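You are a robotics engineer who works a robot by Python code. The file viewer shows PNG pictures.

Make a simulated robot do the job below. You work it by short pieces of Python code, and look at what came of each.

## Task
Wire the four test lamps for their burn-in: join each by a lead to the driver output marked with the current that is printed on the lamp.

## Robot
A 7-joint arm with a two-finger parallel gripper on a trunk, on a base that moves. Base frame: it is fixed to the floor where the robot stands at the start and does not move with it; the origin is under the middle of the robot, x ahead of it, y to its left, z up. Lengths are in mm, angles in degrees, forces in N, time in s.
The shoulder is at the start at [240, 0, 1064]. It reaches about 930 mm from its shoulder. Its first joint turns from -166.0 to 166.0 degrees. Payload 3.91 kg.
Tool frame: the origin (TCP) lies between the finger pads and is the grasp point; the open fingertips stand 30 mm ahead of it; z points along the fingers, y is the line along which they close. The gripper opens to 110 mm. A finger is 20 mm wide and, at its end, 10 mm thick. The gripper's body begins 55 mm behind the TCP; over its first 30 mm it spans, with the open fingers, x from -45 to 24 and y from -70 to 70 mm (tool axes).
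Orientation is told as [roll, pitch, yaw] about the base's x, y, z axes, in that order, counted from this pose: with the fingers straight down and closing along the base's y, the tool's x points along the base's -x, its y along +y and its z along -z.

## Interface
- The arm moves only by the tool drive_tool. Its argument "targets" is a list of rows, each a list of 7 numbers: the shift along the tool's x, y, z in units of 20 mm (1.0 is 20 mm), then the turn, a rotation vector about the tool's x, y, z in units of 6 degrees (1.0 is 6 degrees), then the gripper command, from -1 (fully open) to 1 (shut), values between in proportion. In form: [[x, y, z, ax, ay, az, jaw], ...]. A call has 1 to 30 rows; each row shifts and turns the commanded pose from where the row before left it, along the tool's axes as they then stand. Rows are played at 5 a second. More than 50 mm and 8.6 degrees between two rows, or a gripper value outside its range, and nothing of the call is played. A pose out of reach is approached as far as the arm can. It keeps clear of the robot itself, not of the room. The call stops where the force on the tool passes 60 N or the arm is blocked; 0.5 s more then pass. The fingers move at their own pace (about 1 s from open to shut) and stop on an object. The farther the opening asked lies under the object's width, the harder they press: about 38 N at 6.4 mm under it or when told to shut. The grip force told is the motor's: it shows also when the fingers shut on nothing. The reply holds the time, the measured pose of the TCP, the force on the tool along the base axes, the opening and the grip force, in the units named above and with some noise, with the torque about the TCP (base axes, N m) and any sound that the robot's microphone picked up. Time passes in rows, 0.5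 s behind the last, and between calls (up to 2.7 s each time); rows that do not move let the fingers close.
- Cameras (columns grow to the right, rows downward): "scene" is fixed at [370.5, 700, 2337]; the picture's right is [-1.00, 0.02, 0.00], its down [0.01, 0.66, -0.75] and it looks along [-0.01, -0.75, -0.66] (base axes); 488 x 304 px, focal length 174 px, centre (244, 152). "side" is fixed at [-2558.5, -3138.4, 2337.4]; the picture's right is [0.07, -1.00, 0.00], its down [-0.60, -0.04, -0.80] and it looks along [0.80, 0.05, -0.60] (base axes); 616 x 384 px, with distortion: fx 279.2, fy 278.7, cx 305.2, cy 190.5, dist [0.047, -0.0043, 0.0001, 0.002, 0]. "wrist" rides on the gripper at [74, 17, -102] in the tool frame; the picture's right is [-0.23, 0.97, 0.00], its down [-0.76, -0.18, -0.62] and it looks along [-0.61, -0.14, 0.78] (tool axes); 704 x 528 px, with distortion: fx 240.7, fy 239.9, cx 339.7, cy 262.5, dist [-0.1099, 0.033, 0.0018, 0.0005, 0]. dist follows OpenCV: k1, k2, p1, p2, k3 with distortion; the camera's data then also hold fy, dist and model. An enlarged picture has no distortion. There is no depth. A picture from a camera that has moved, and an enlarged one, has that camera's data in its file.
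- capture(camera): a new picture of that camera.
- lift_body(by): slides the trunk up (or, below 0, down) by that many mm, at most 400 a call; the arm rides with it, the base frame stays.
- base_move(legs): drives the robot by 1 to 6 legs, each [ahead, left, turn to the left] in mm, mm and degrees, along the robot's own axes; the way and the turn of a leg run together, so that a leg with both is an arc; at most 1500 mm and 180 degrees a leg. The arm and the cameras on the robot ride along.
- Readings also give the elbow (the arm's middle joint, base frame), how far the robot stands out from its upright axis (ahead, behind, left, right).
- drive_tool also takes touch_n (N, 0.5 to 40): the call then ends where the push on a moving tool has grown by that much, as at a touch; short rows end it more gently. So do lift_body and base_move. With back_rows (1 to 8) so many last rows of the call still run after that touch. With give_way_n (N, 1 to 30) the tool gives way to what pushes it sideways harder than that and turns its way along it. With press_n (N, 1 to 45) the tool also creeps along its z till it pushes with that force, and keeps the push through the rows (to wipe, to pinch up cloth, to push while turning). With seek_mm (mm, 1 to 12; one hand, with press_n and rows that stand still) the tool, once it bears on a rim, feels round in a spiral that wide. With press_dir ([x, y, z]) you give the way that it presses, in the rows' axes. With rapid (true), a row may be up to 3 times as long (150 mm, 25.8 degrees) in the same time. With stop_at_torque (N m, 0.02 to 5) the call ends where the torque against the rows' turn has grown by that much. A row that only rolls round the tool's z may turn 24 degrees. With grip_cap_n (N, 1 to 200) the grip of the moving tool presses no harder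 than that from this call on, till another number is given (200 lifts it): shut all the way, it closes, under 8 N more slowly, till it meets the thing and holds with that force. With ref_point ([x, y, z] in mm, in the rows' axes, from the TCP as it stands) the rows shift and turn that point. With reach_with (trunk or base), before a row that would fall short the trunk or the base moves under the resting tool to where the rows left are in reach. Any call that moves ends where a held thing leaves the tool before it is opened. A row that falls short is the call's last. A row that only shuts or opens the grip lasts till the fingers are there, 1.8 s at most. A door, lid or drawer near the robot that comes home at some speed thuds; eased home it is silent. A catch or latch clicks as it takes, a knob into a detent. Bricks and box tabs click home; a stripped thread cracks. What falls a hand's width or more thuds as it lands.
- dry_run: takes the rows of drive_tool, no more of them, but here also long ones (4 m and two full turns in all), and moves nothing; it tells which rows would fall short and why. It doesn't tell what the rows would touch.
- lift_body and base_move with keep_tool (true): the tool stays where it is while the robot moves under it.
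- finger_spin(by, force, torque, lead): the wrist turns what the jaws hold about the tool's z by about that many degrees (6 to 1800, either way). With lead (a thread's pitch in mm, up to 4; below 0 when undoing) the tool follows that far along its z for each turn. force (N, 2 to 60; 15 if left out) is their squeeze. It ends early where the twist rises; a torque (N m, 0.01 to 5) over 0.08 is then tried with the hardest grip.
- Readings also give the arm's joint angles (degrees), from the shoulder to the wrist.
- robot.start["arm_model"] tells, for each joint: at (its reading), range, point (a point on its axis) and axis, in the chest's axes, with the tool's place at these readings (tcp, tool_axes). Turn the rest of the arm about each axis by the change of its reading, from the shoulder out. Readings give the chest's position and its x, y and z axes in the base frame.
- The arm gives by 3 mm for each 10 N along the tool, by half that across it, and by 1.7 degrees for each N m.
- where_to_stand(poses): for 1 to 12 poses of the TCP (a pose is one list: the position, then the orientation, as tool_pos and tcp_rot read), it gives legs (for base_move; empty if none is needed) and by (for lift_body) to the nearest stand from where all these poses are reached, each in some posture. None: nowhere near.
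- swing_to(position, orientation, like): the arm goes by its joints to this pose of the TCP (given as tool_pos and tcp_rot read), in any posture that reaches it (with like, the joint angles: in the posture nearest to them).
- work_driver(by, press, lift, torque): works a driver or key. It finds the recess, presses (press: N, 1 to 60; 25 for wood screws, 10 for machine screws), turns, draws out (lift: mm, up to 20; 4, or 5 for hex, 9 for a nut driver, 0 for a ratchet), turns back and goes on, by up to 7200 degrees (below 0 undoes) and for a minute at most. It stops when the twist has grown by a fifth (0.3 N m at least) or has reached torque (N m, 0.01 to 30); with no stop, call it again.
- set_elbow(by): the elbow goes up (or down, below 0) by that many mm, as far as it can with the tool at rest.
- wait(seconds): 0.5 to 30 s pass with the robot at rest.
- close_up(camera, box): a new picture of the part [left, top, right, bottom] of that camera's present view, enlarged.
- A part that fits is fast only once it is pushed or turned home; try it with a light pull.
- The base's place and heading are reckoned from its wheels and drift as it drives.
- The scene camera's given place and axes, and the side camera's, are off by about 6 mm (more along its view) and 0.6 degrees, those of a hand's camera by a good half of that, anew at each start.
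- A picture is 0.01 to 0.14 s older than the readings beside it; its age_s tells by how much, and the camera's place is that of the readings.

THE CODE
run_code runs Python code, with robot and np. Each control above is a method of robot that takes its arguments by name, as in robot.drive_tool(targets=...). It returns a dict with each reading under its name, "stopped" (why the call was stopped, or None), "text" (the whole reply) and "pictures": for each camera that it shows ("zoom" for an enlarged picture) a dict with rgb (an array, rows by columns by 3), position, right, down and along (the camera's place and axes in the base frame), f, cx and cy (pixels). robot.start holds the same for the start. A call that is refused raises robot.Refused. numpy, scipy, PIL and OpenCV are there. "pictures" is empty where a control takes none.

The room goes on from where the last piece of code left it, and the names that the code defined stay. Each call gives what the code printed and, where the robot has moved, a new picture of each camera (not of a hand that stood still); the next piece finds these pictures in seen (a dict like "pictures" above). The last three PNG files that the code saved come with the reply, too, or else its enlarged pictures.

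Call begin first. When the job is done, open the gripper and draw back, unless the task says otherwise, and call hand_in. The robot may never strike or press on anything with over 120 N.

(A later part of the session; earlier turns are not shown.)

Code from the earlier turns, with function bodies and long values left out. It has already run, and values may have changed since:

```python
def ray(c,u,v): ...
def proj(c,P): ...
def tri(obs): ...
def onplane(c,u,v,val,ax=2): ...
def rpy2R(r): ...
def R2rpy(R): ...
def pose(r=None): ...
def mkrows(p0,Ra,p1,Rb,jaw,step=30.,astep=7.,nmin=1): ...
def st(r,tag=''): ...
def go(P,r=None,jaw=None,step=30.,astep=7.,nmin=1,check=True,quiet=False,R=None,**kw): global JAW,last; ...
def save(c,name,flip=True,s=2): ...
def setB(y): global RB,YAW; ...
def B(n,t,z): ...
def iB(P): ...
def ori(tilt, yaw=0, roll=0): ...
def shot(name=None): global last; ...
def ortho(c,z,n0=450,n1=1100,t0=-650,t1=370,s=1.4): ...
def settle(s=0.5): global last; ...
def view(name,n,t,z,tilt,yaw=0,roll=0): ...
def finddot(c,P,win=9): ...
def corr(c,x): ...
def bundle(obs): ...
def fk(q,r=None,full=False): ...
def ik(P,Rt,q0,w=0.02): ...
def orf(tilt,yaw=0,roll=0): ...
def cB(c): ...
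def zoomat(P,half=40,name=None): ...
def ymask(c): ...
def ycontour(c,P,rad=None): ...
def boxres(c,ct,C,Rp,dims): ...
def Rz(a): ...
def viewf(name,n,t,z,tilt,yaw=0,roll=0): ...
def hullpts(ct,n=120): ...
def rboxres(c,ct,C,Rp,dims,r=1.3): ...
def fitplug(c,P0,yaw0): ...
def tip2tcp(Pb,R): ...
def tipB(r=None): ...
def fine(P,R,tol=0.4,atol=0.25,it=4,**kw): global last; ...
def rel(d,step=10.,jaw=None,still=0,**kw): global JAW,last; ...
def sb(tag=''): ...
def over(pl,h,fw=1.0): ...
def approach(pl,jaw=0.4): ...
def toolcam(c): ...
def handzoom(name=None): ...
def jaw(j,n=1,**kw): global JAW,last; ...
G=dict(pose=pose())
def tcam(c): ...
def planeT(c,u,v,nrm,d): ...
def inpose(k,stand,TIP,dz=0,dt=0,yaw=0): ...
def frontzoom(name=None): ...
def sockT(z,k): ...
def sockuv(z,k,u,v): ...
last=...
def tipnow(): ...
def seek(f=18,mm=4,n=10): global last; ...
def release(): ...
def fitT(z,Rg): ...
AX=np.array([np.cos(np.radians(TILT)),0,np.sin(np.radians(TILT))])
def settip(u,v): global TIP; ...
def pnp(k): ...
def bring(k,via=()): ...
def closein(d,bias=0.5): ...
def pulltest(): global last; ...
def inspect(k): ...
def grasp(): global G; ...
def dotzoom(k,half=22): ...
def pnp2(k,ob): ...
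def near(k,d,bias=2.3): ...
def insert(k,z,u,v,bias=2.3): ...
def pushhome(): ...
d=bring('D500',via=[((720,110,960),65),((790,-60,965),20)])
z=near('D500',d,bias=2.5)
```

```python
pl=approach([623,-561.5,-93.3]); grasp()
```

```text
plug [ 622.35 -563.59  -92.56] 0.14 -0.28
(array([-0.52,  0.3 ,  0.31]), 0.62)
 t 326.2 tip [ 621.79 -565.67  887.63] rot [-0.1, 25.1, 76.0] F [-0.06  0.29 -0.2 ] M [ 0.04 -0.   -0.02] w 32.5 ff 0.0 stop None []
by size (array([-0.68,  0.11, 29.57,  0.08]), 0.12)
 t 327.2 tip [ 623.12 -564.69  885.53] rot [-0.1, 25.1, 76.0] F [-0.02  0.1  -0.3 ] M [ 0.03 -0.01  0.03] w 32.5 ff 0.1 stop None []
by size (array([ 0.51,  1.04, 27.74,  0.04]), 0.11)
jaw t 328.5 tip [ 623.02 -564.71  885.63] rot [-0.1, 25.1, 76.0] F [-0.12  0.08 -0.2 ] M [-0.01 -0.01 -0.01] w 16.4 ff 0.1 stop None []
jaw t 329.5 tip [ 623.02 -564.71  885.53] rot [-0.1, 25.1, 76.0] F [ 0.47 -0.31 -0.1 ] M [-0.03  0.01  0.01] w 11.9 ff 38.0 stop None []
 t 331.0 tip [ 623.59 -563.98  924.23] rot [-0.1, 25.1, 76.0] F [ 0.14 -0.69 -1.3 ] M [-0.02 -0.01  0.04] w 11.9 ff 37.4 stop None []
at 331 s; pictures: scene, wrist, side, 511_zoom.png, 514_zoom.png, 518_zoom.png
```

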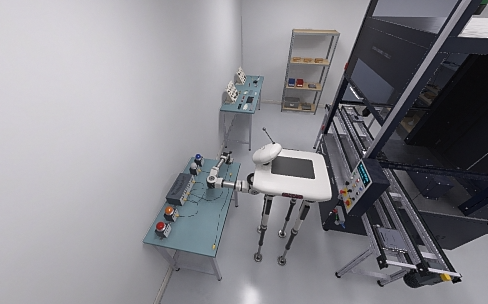

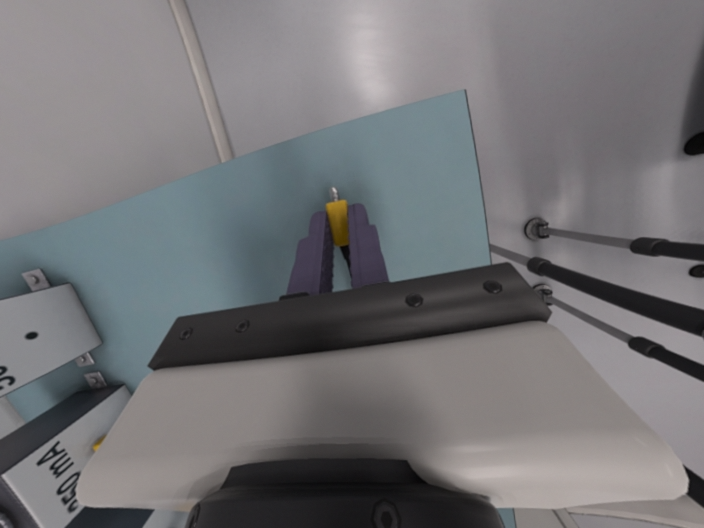

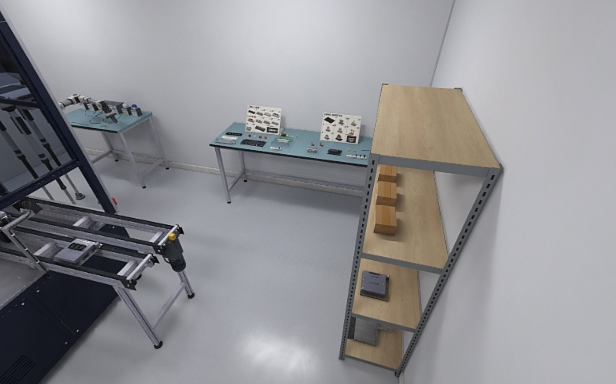

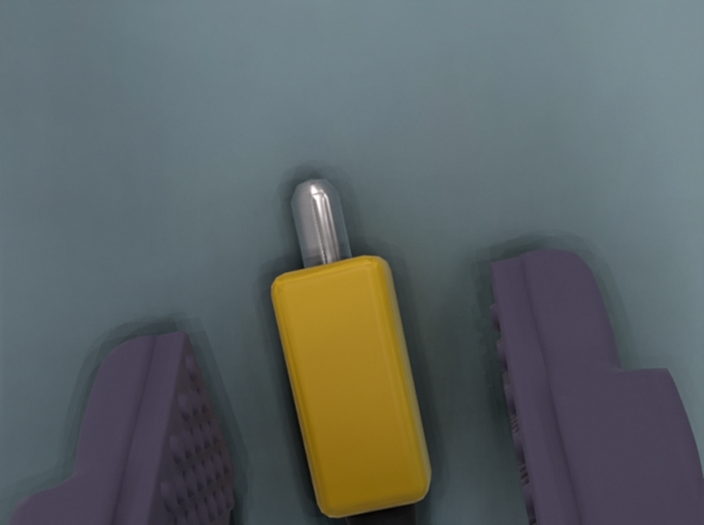

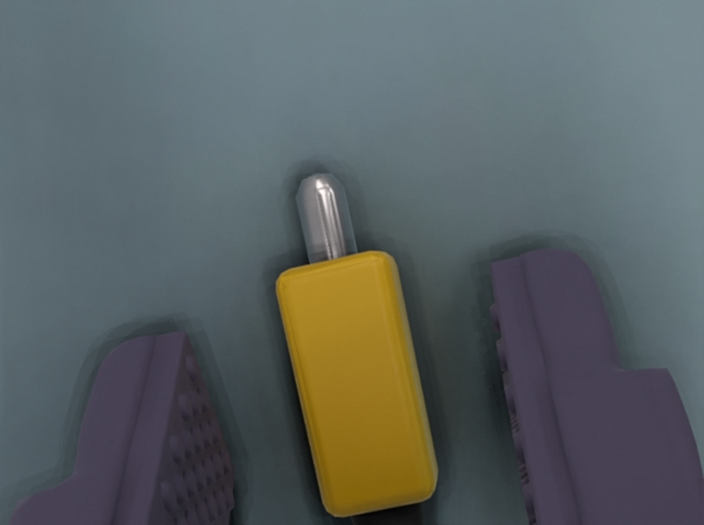

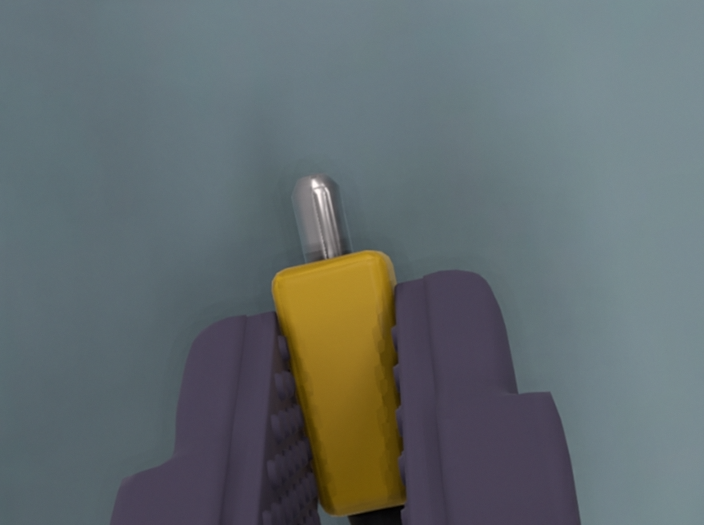

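```python
settip(314,174)
d=bring('L500',via=[((680,-545,965),-65),((770,-535,965),-25)]); z=near('L500',d,bias=2.6)
```

```text
TIP [21.17  0.96 37.37]
 t 337.7 tip [ 875.29 -534.97  920.06] rot [0.0, 25.2, 168.7] F [-0.22  0.06  0.1 ] M [-0.02 -0.01  0.01] w 11.9 ff 38.5 stop None []
['L500'] corr [0.21 1.35 0.2 ] [ 0.01 -0.01  0.03] res 0.1 tip->sock [35.42 -1.62  0.21]
sock px [ 11.9 319.5  88.9 600. ] pred 307.6 87.4 tip->sock [35.06 -1.85  0.41]
 t 339.3 tip [ 900.49 -537.02  923.76] rot [0.0, 25.2, 168.7] F [0.21 0.45 0.1 ] M [-0.02 -0.04 -0.02] w 11.9 ff 37.8 stop None []
[ 922.79 -537.93  926.1 ]
pred [336.15 279.08] tip px [359.61 345.63]
at 339 s; pictures: scene, wrist, side, 530_zoom.png, 532_zoom.png
```

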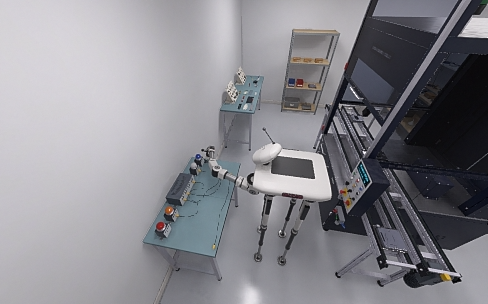

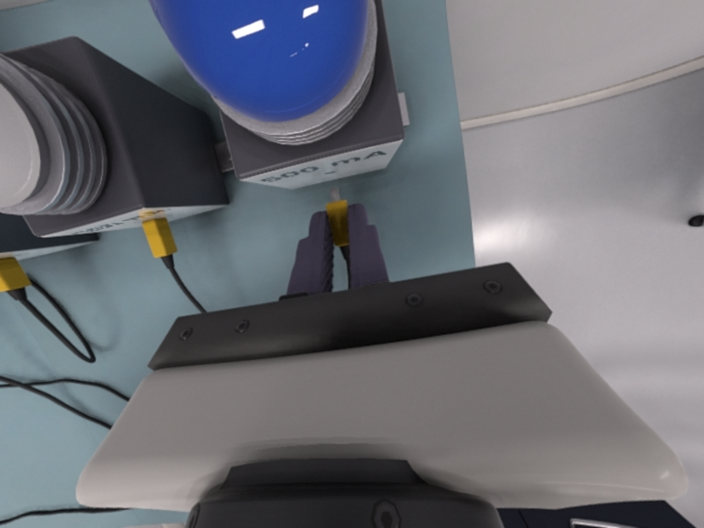

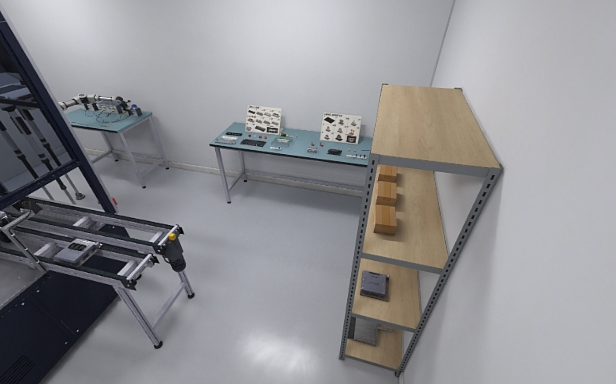

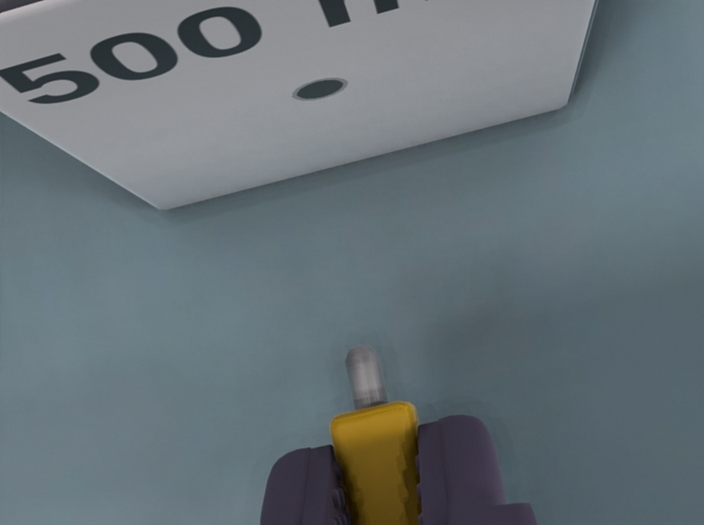

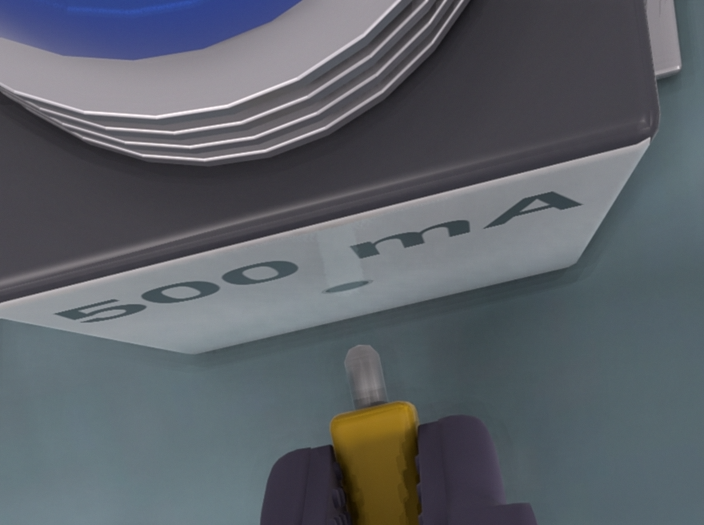

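```python
G['z']=z; settip(362,345.5)
insert('L500',z,346.5,287,bias=2.9)
```

```text
TIP [21.12  1.32 37.35]
d [ 9.04  0.85 -3.29]
 t 340.4 tip [ 906.96 -534.18  923.86] rot [0.0, 25.2, 168.7] F [ 0.02  0.41 -1.2 ] M [ 0.   -0.01 -0.05] w 11.9 ff 37.6 stop None []
[ 929.2  -535.45  926.2 ]
 t 343.7 tip [ 914.34 -537.03  924.61] rot [0.3, 25.0, 168.6] F [-0.13 -2.88  1.  ] M [-0.08 -0.08 -0.08] w 11.9 ff 37.9 stop stopped in row 14: the force on the tool changed by as much as was asked; the commanded pose now lies on the row's line, as far along as the tool got []
[ 936.58 -538.37  926.88] None
at 344 s; pictures: scene, wrist, side, 536_zoom.png
```

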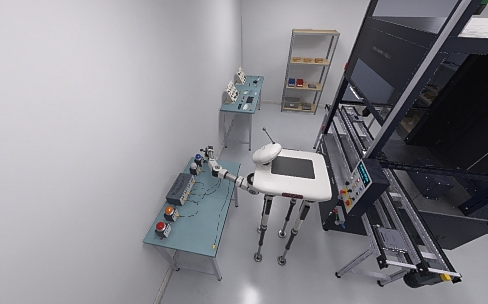

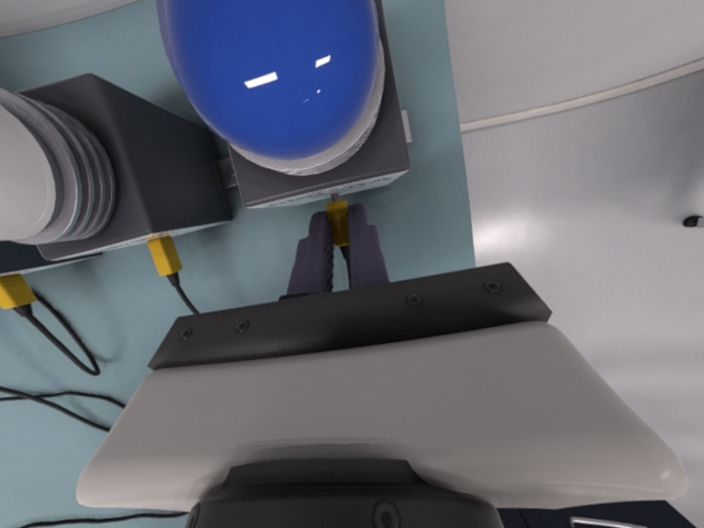

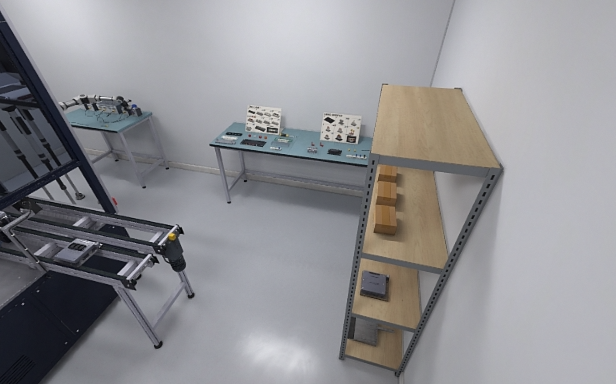

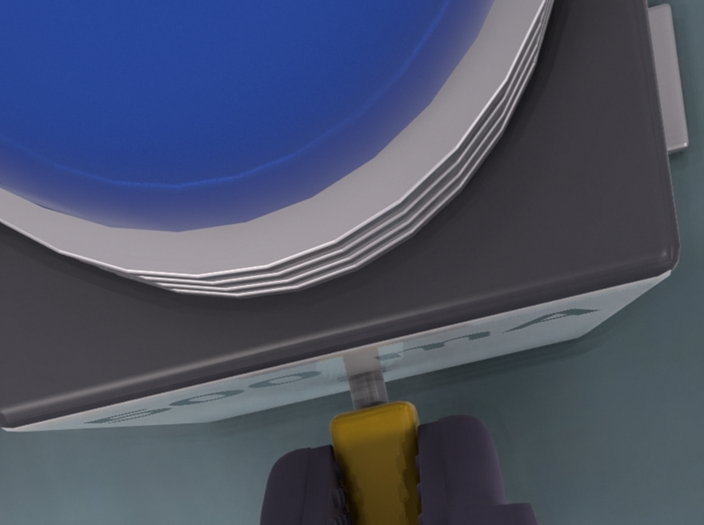

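```python
if pushhome() and pulltest():
    release(); inspect('L500')
    go(tip2tcp((740,-480,1010),orf(25,-30)),R=orf(25,-30),quiet=True)
    R=orf(25,-90); go(tip2tcp((610,-390,980),R),R=R,jaw=0.4); settle(); c=shot(); print(last['joint angles'])
    print(fitplug(c,(585,-437),-90))
    zz=robot.close_up(camera='scene',box=[135,145,245,265])
```

```text
t 344.3 tip [ 914.3  -537.24  924.61] rot [0.1, 25.0, 168.6] F [ 1.03 -3.57  0.1 ] M [-0.09 -0.03 -0.11] w 11.9 ff 38.5 stop None []
 t 347.6 tip [ 920.81 -535.67  924.5 ] rot [-0.1, 24.5, 168.6] F [-14.55   1.34  -0.1 ] M [0.03 0.34 0.  ] w 11.9 ff 37.8 stop None [('heard', 'snap')]
[ 943.07 -536.96  926.57] snap
  pull 3.0 [-6.02 -2.54 -0.3 ] [ 943.07 -536.91  926.55] None
  pull 5.9 [-0.76 -0.77 -2.7 ] [ 943.12 -536.85  926.64] None
  pull 7.1 [ 2.29  0.26 -2.2 ] [ 943.07 -536.87  926.6 ] None
  pull 7.8 [ 4.2  -1.09 -2.3 ] [ 943.06 -536.89  926.72] None
 t 352.3 tip [ 920.9  -535.62  924.3 ] rot [0.1, 25.4, 168.7] F [ 0.83 -1.57 -1.1 ] M [-0.02 -0.04 -0.05] w 11.9 ff 38.1 stop None []
jaw t 353.5 tip [ 918.5  -533.54  925.18] rot [0.1, 25.3, 168.7] F [ 0.67  0.24 -0.1 ] M [-0.03  0.   -0.01] w 27.9 ff 0.0 stop None []
 t 354.6 tip [ 911.3  -535.81  944.88] rot [0.1, 25.3, 168.7] F [-0.47 -1.73 -0.9 ] M [-0.05 -0.03 -0.02] w 27.9 ff 0.0 stop None []
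 t 359.9 pos [524.5, -488.6, 1006.5] rot [-0.1, 25.0, 78.6] F [-0.2, -0.4, -0.1] M [0.02, -0.02, -0.01] w 32.8 ff 0.0 stop None
[-39.2, 96.3, 83.7, 131.3, 82.2, 65.6, -2.6]
(array([ 580.82, -437.2 ,  -87.33]), 0.4, 0.16)
at 360 s; pictures: scene, wrist, side, 540_zoom.png, 552_zoom.png, 559_zoom.png
```

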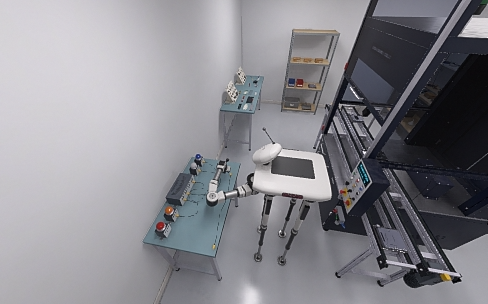

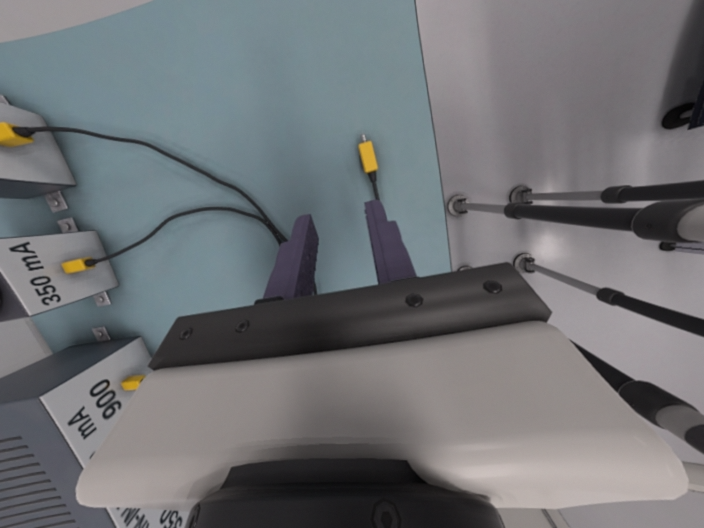

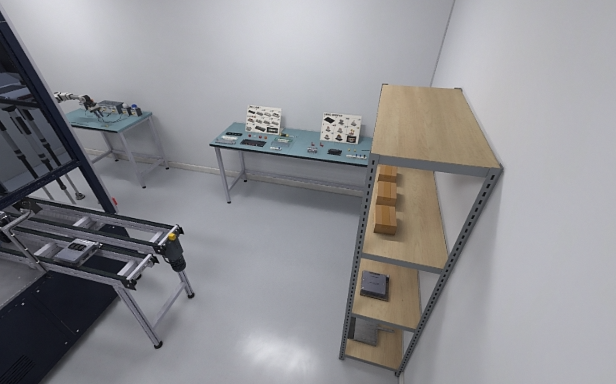

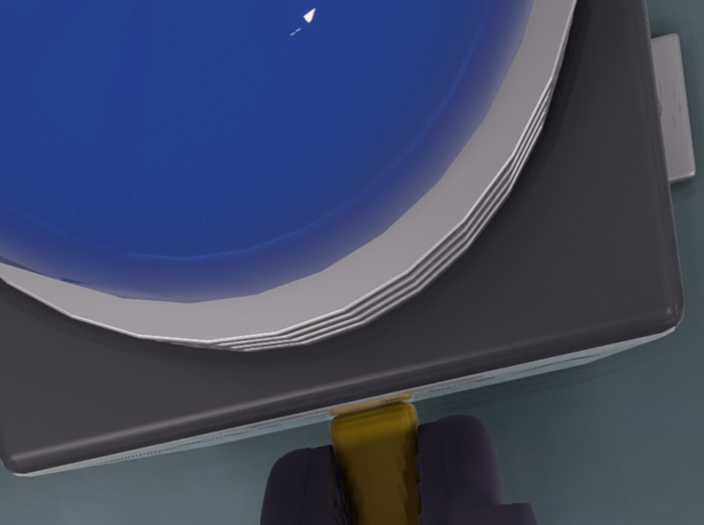

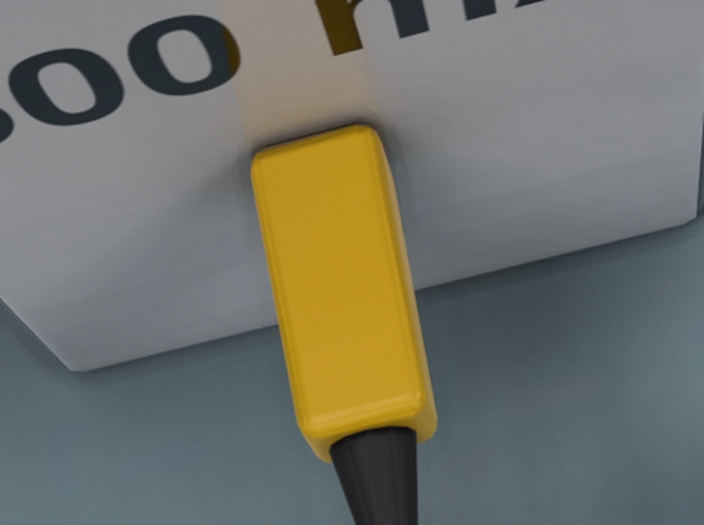

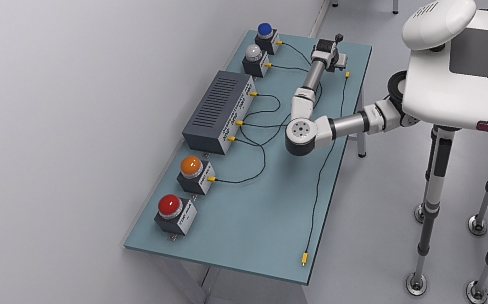

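```python
pl=approach([581,-437.2,-87.3]); grasp(); print(last['joint angles'])
```

```text
plug [ 579.1  -438.05  -86.84] 0.14 -0.21
(array([-0.42,  0.08,  0.51]), 0.25)
 t 367.0 tip [ 578.32 -438.6   886.29] rot [0.1, 24.9, 81.8] F [-0.16  0.78  0.5 ] M [-0.01 -0.01  0.  ] w 32.8 ff 0.1 stop None []
by size (array([ 1.95, -0.39, 28.79, -0.18]), 0.12)
 t 367.8 tip [ 578.48 -439.19  884.14] rot [0.1, 24.7, 81.9] F [0.  0.  0.1] M [ 0.   -0.02 -0.01] w 32.8 ff 0.1 stop None []
by size (array([ 1.52, -0.24, 27.48, -0.09]), 0.12)
jaw t 369.1 tip [ 578.37 -438.93  884.26] rot [0.1, 25.2, 81.8] F [ 0.84 -0.14 -0.1 ] M [ 0.04 -0.01  0.03] w 16.7 ff 0.0 stop None []
jaw t 370.1 tip [ 578.37 -438.93  884.36] rot [0.1, 25.2, 81.8] F [-0.71 -0.04  0.1 ] M [0.01 0.03 0.04] w 11.8 ff 38.0 stop None []
 t 371.5 tip [ 579.24 -438.46  926.36] rot [0.0, 25.2, 81.8] F [-0.35  0.74 -1.1 ] M [-0.02  0.01 -0.02] w 11.8 ff 37.7 stop None []
[-29.4, 94.7, 92.4, 132.7, 95.9, 61.0, -18.4]
at 371 s; pictures: scene, wrist, side, 574_zoom.png, 577_zoom.png, 581_zoom.png
```

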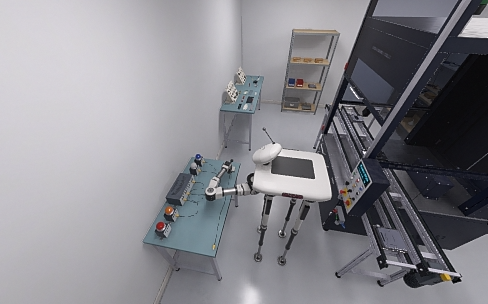

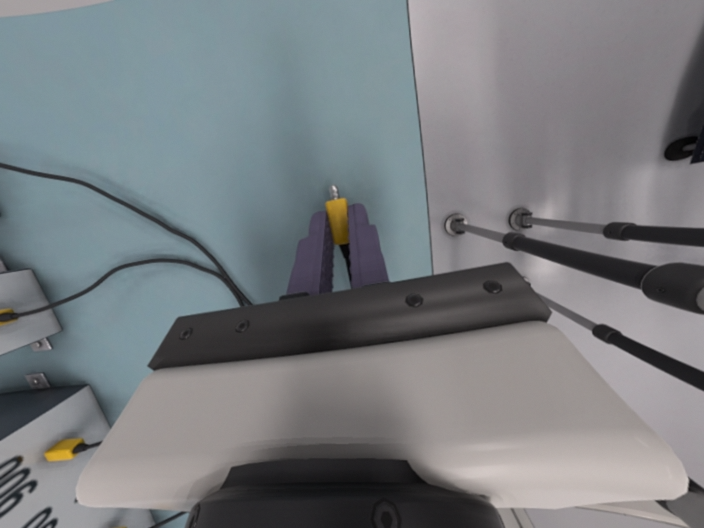

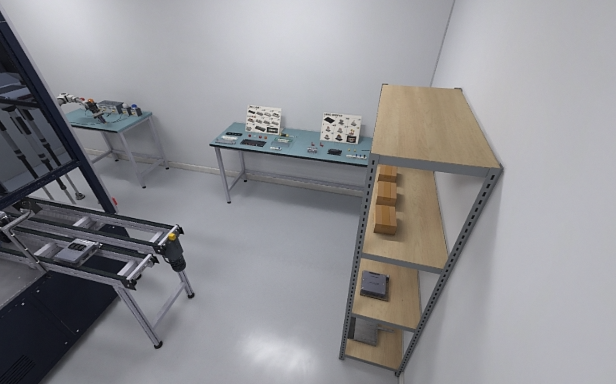

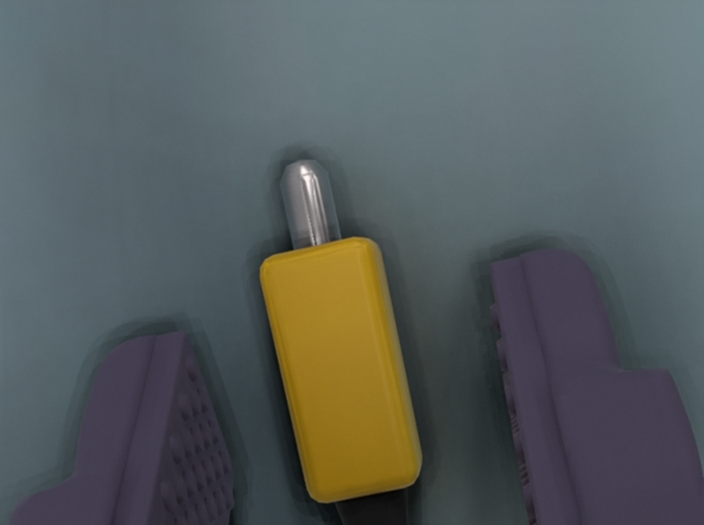

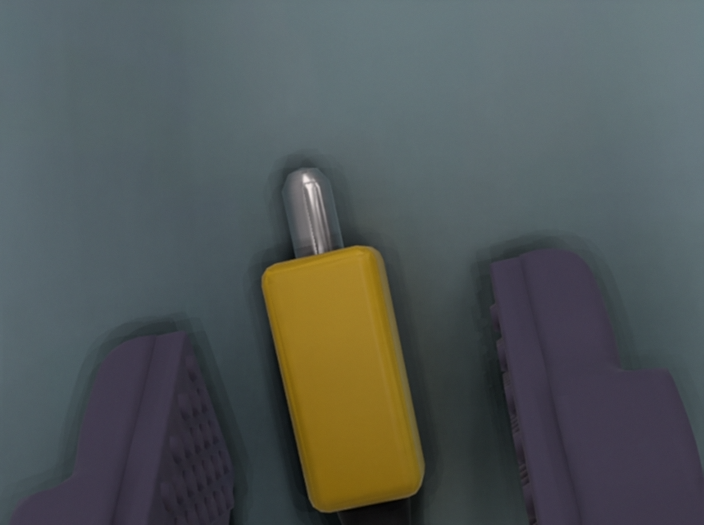

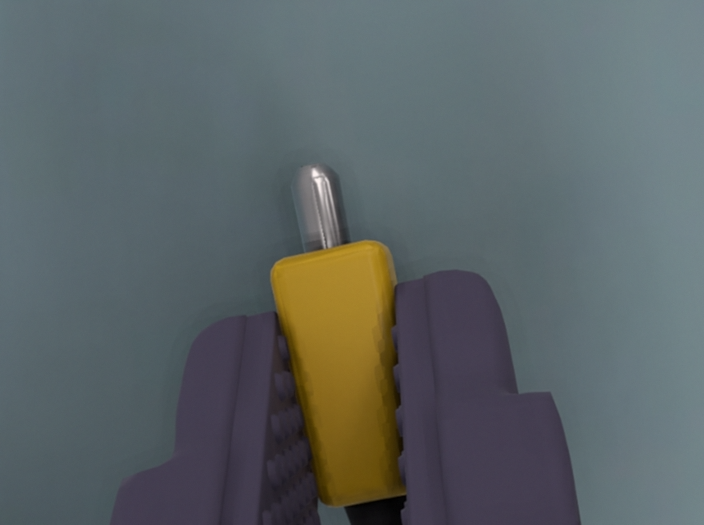

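```python
settip(314,164)
d=bring('D700',via=[((690,-380,975),-65),((790,-220,975),-15)]); z=near('D700',d,bias=2.7)
```

```text
TIP [22.31  1.25 37.18]
 t 380.0 tip [ 874.01 -170.08  918.59] rot [0.0, 24.9, 168.6] F [0.23 0.86 0.8 ] M [ 0.   -0.02  0.01] w 11.8 ff 37.9 stop None []
['D700'] corr [0.76 1.7  0.42] [ 0.01 -0.01  0.03] res 0.2 tip->sock [35.51 -0.63  1.12]
sock px [ 15.9 309.7  78.5 663. ] pred 294.9 72.7 tip->sock [35.08 -0.77  1.55]
 t 381.6 tip [ 900.65 -170.56  922.59] rot [-0.1, 24.9, 168.6] F [0.35 0.28 0.3 ] M [-0.    0.06 -0.02] w 11.8 ff 37.7 stop None []
[ 923.91 -171.79  925.47]
pred [337.73 275.76] tip px [359.61 338.42]
at 382 s; pictures: scene, wrist, side, 593_zoom.png, 595_zoom.png
```

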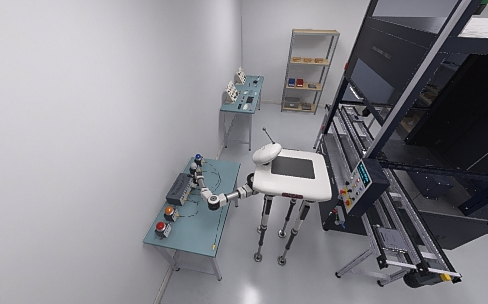

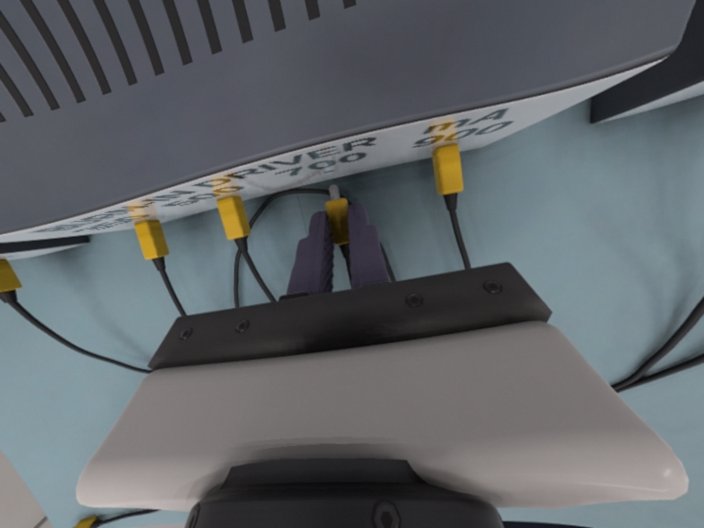

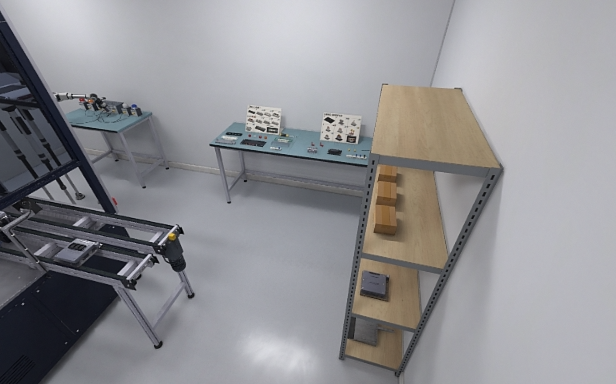

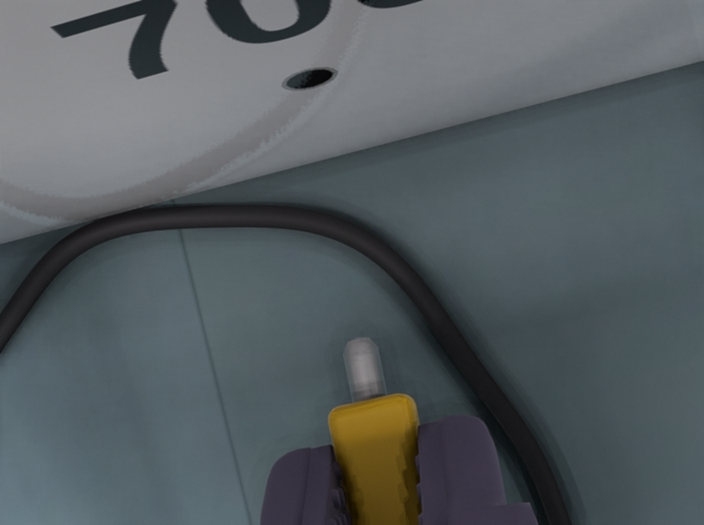

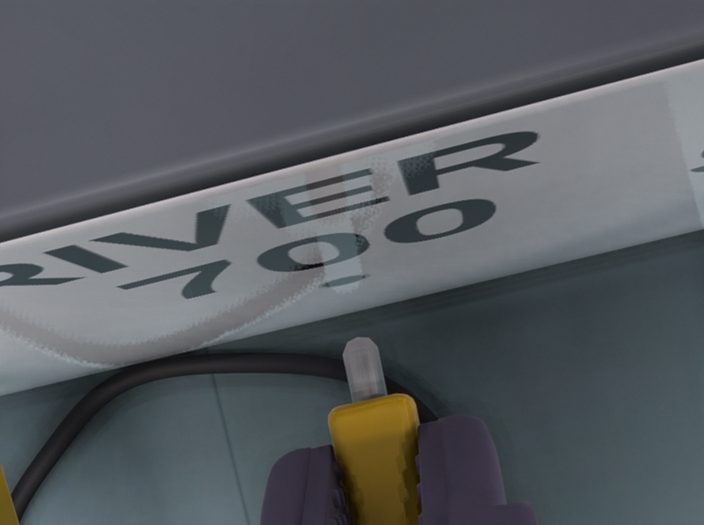

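```python
insert('D700',z,346,280.5,bias=2.9)
```

```text
d [ 8.72  0.49 -2.45]
 t 382.5 tip [ 903.81 -170.54  923.49] rot [-0.1, 24.9, 168.6] F [-0.06 -0.22  0.6 ] M [-0.01  0.02 -0.01] w 11.8 ff 38.6 stop None []
[ 927.07 -171.76  926.37]
 t 385.4 tip [ 913.77 -170.07  922.69] rot [0.2, 24.9, 168.3] F [-0.45 -2.33  1.4 ] M [-0.07 -0.07 -0.11] w 11.8 ff 37.7 stop stopped in row 12: the force on the tool changed by as much as was asked; the commanded pose now lies on the row's line, as far along as the tool got []
[ 937.02 -171.46  925.58] None
at 385 s; pictures: scene, wrist, side, 599_zoom.png
```

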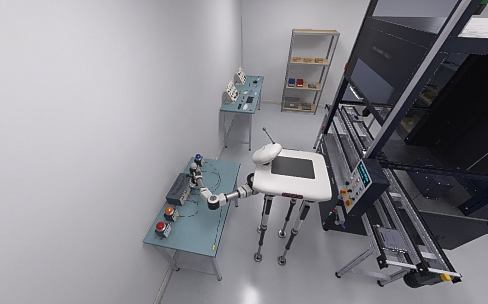

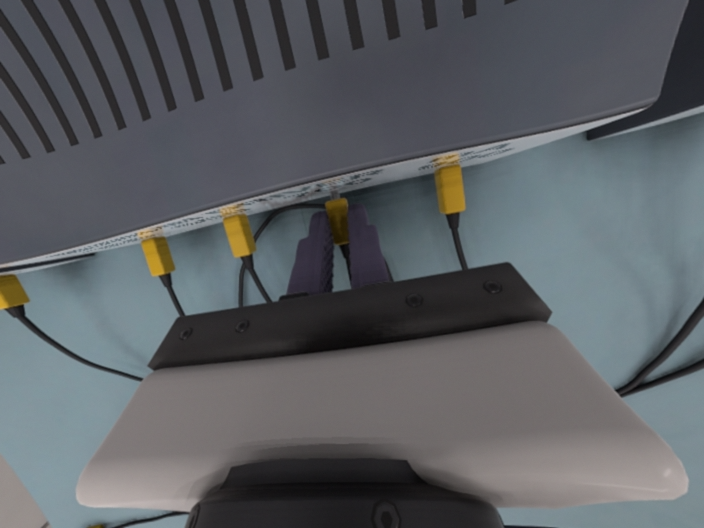

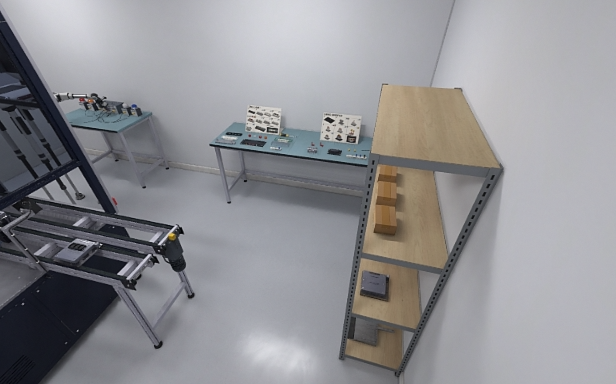

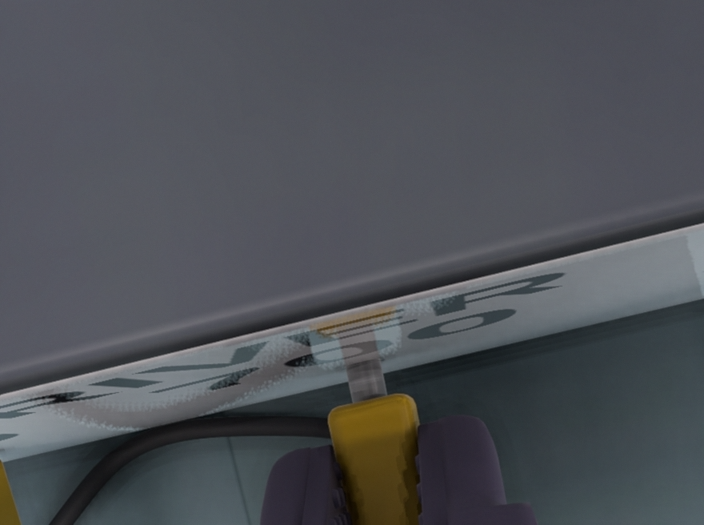

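```python
if pushhome() and pulltest():
    release(); inspect('D700')
    go(tip2tcp((740,50,1010),orf(25,30)),R=orf(25,30),quiet=True)
    R=orf(25,90); go(tip2tcp((600,240,980),R),R=R,jaw=0.4); settle(); c=shot(); print(last['joint angles'])
    f=fitplug(c,(550,290),90); print(f)
    zz=robot.close_up(camera='scene',box=[135,145,245,265])
```

```text
t 386.0 tip [ 913.78 -170.19  922.67] rot [-0.1, 24.8, 168.4] F [-1.46 -3.36  2.7 ] M [-0.07  0.01 -0.11] w 11.8 ff 38.3 stop None []
 t 389.0 tip [ 918.94 -171.11  923.56] rot [-0.1, 24.3, 168.5] F [-10.18  -1.65   0.4 ] M [-0.03  0.26 -0.03] w 11.8 ff 37.6 stop None [('heard', 'snap')]
[ 942.22 -172.38  926.2 ] snap
  pull 3.0 [-4.69 -0.03  0.8 ] [ 942.12 -172.3   926.12] None
  pull 5.5 [ 1.58 -3.25 -1.8 ] [ 942.12 -172.34  926.21] None
  pull 6.2 [ 2.89 -2.17 -1.7 ] [ 942.17 -172.34  926.17] None
 t 392.4 tip [ 918.91 -171.08  923.29] rot [-0.1, 24.9, 168.5] F [ 3.61 -2.74 -1.6 ] M [-0.05 -0.02 -0.1 ] w 11.8 ff 38.0 stop None []
jaw t 394.0 tip [ 918.97 -171.17  923.31] rot [-0.1, 25.0, 168.5] F [-0.47 -0.2   0.3 ] M [-0.03 -0.01  0.02] w 27.7 ff 0.1 stop None []
 t 395.0 tip [ 911.6  -169.5   945.71] rot [-0.1, 25.0, 168.5] F [0.19 0.55 0.  ] M [0.01 0.02 0.  ] w 27.7 ff 0.0 stop None []
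 t 401.2 pos [634.5, 103.1, 1008.3] rot [0.1, 24.9, -101.2] F [-0.5, -0.3, 0.5] M [-0.01, -0.02, 0.04] w 32.7 ff 0.0 stop None
[-101.9, 107.7, 91.7, 121.2, 99.3, 87.7, -110.2]
(array([540.47, 301.14,  94.94]), 0.37, -0.35)
at 402 s; pictures: scene, wrist, side, 603_zoom.png, 614_zoom.png, 621_zoom.png
```

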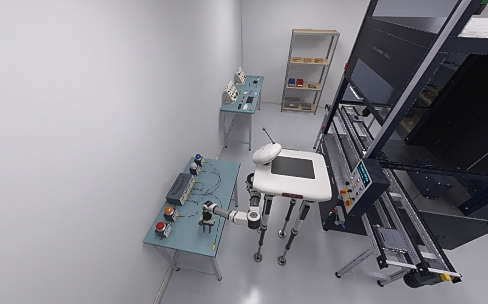

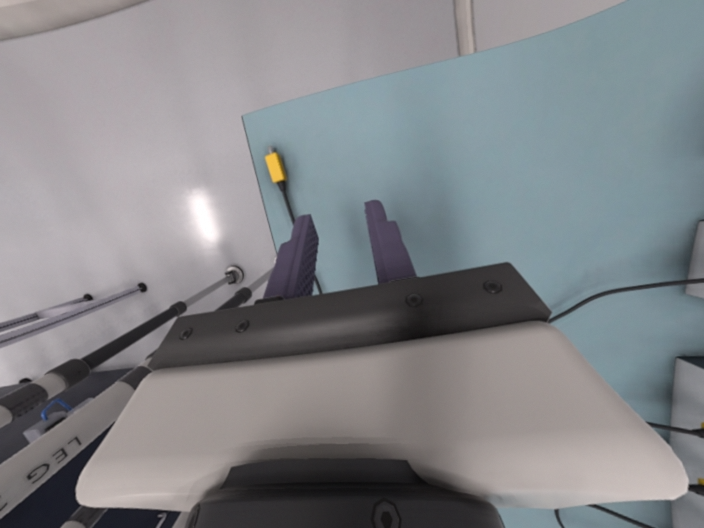

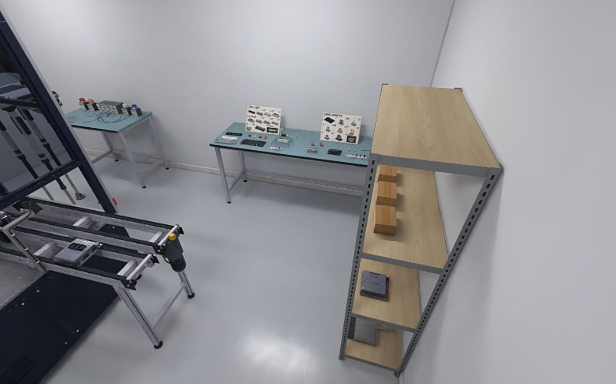

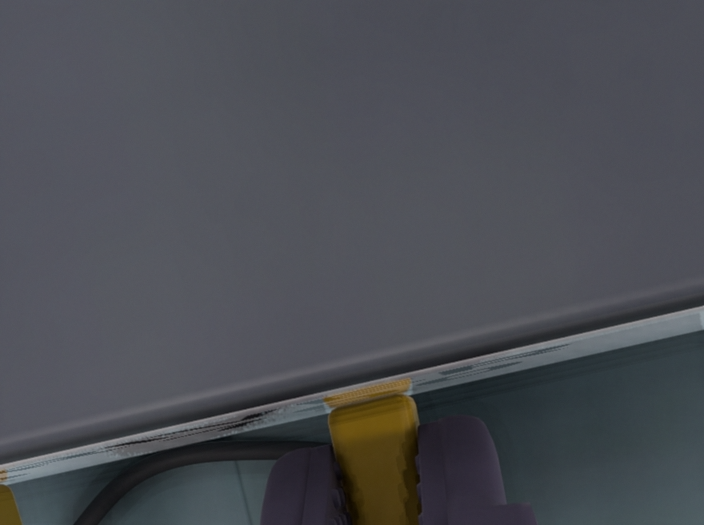

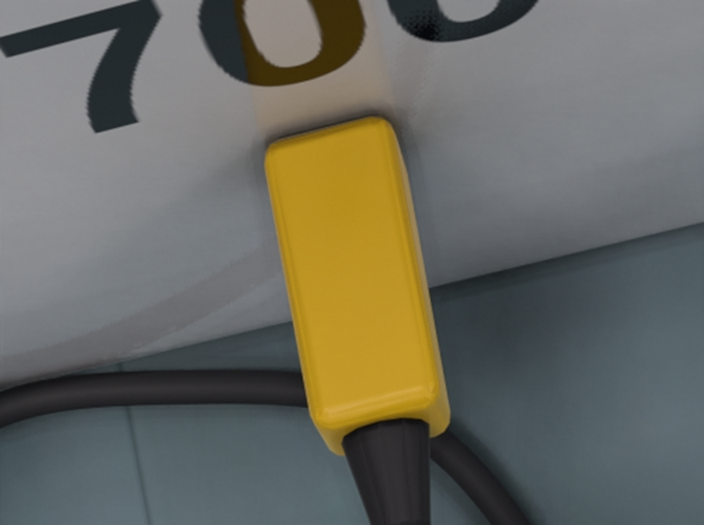

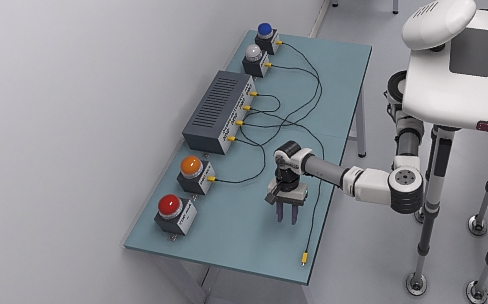

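```python
pl=approach(f[0]); grasp(); print(last['joint angles'])
```

```text
plug [538.91 303.1   93.86] 0.14 -0.34
(array([-0.47,  1.1 ,  1.61]), 0.41)
 t 409.0 tip [539.05 305.63 885.86] rot [-0.1, 25.2, -98.0] F [ 0.67 -0.27  0.2 ] M [-0.    0.02 -0.03] w 32.7 ff 0.2 stop None []
by size (array([-3.18, -1.22, 29.74, -0.1 ]), 0.31)
jaw t 409.8 tip [539.05 305.63 885.86] rot [-0.1, 25.2, -98.0] F [-0.26  0.25  0.6 ] M [-0.02 -0.    0.02] w 16.6 ff 0.1 stop None []
jaw t 410.8 tip [539.05 305.63 885.86] rot [-0.1, 25.2, -98.0] F [-0.25 -0.26 -0.1 ] M [ 0.   -0.02 -0.04] w 12.0 ff 37.8 stop None []
 t 412.2 tip [538.49 304.03 927.18] rot [-0.1, 25.3, -98.1] F [1.16 0.34 0.2 ] M [0.01 0.01 0.01] w 12.0 ff 37.8 stop None []
[-111.4, 104.0, 98.7, 120.4, 107.1, 81.4, -105.1]
at 412 s; pictures: scene, wrist, side, 627_zoom.png, 636_zoom.png, 640_zoom.png
```

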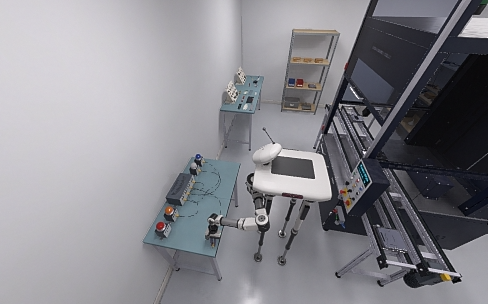

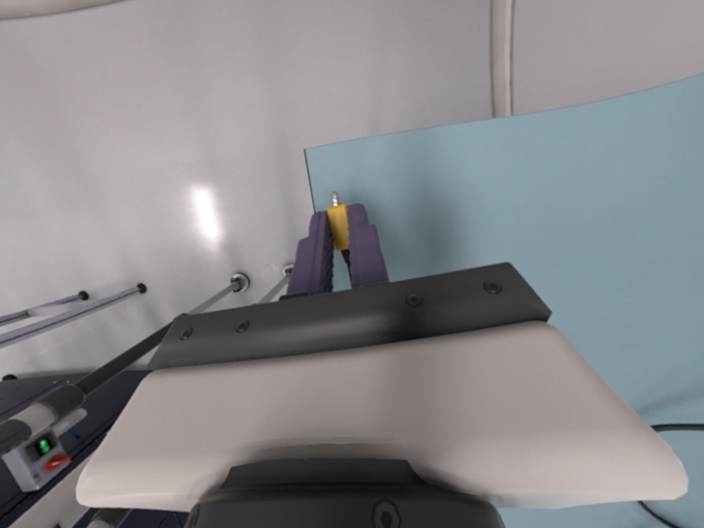

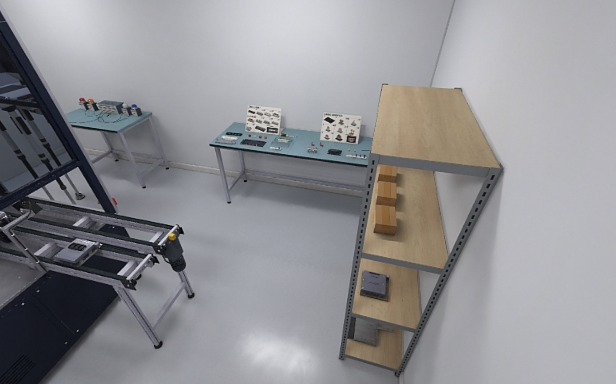

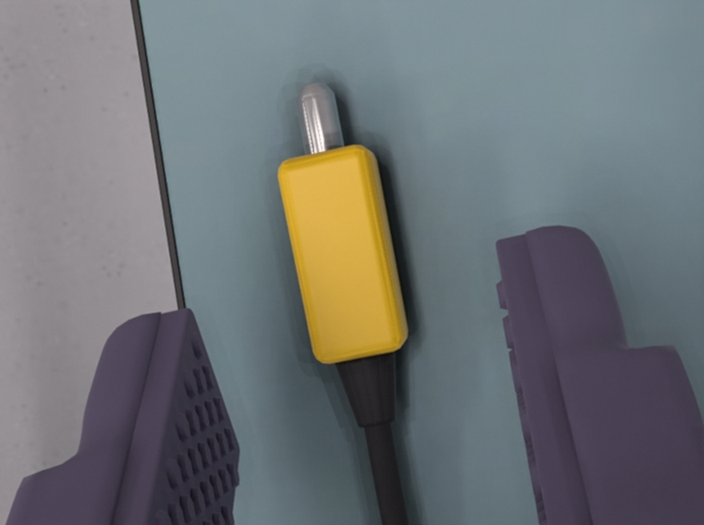

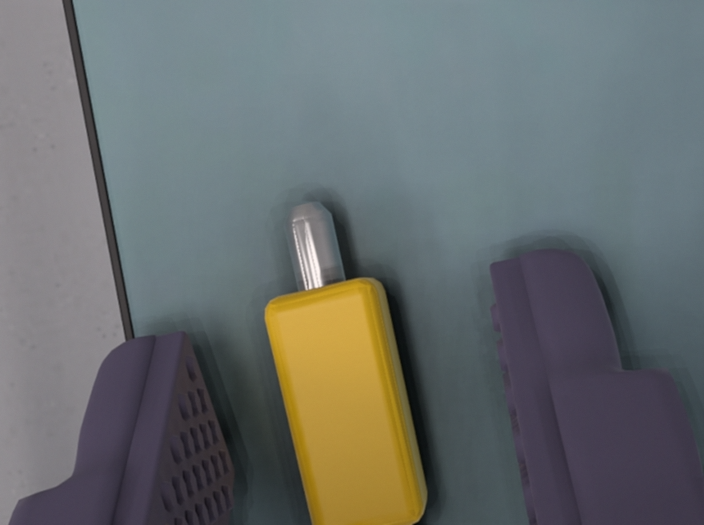

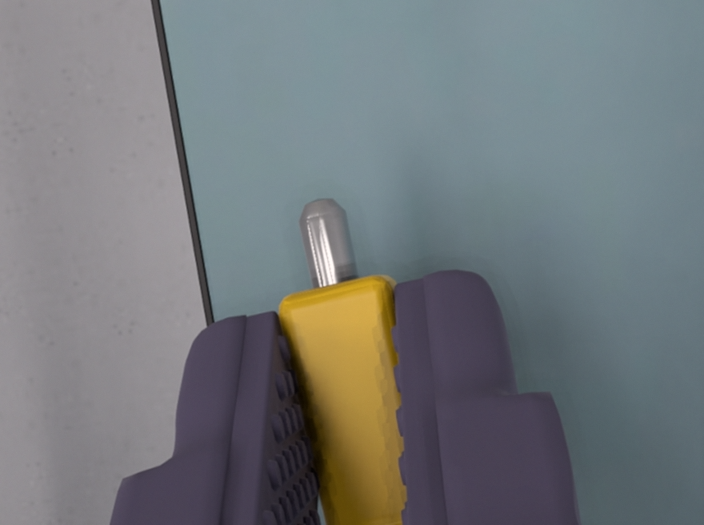

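```python
R=orf(25,80); go(tip2tcp((690,280,925),R),R=R,step=15,quiet=True); settle()
go(tip2tcp((690,280,892),R),R=R,step=6,quiet=True,touch_n=4)
rel((0,0,-9),step=0.8,touch_n=2.5)
jaw(0.4,3); rel((0,0,40),step=10); settle()
c=shot(); f=fitplug(c,(690,278),80); print(f)
def grasp():
    global G
    for i in range(3):
        z0=handzoom(); p,R=pose(); f0=fitT(z0,R); print('by size',f0)
        fw=f0[0][:3]@AX
        if fw<11.8:
            d=iB(R@AX)*(fw-13.5); rel((d[0],d[1],0),step=1.5,touch_n=3,still=1); settle()
        elif f0[1]<0.25 and f0[0][2]>28.5:
            rel((0,0,-min((f0[0][2]-27.5)/0.906,3.5)),step=0.8,touch_n=3,still=1); settle()
        else: break
    z0=handzoom(); p,R=pose(); f0=fitT(z0,R); print('by size',f0)
    jaw(0.7); jaw(1.0,2); G=dict(pose=pose(),f0=f0,z0=z0)
    rel((0,0,40),step=8); G['z']=handzoom()
pl=approach(f[0]); grasp()
```

```text
t 419.4 tip [689.36 279.62 887.11] rot [0.1, 25.0, -111.5] F [-0.61  1.    0.6 ] M [0.02 0.02 0.01] w 12.0 ff 38.1 stop stopped in row 9: the force on the tool changed by as much as was asked; the commanded pose now lies on the row's line, as far along as the tool got []
jaw t 420.6 tip [689.36 279.62 887.11] rot [0.1, 25.0, -111.5] F [-0.76 -1.28  0.3 ] M [-0.01 -0.03  0.04] w 32.9 ff 0.0 stop None []
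 t 421.9 tip [689.79 280.19 928.89] rot [0.0, 24.9, -111.5] F [-0.61 -0.53  0.  ] M [ 0.02 -0.05  0.03] w 32.9 ff 0.0 stop None []
(array([688.91, 278.41,  71.34]), 0.26, 0.1)
plug [690.95 277.18  71.63] 0.13 -0.3
(array([ 0.21,  0.62, -0.09]), 0.1)
 t 426.7 tip [690.52 277.34 886.11] rot [0.0, 25.0, -119.7] F [ 0.08 -0.39 -0.8 ] M [-0.   -0.03  0.02] w 32.9 ff 0.1 stop None []
by size (array([ 0.72,  0.29, 28.79,  0.41]), 0.14)
 t 427.5 tip [690.56 278.16 884.31] rot [0.0, 25.0, -119.7] F [-0.26  0.76 -0.8 ] M [-0.01 -0.01  0.01] w 32.9 ff 0.0 stop None []
by size (array([ 0.98,  0.49, 27.18,  0.48]), 0.14)
by size (array([ 0.95,  0.47, 27.24,  0.45]), 0.14)
jaw t 428.8 tip [690.58 278.07 884.21] rot [0.0, 25.0, -119.7] F [ 0.24 -0.16  0.1 ] M [-0.01  0.05 -0.03] w 16.7 ff 0.1 stop None []
jaw t 429.6 tip [690.58 278.07 884.21] rot [0.0, 25.0, -119.7] F [-0.2  -0.04  0.3 ] M [-0.   -0.03  0.02] w 11.8 ff 38.2 stop None []
 t 431.0 tip [690.25 276.25 924.91] rot [0.0, 25.0, -119.8] F [ 0.04 -0.71  0.2 ] M [-0.02  0.01 -0.02] w 11.8 ff 38.1 stop None []
at 431 s; pictures: scene, wrist, side, 665_zoom.png, 666_zoom.png, 670_zoom.png
```

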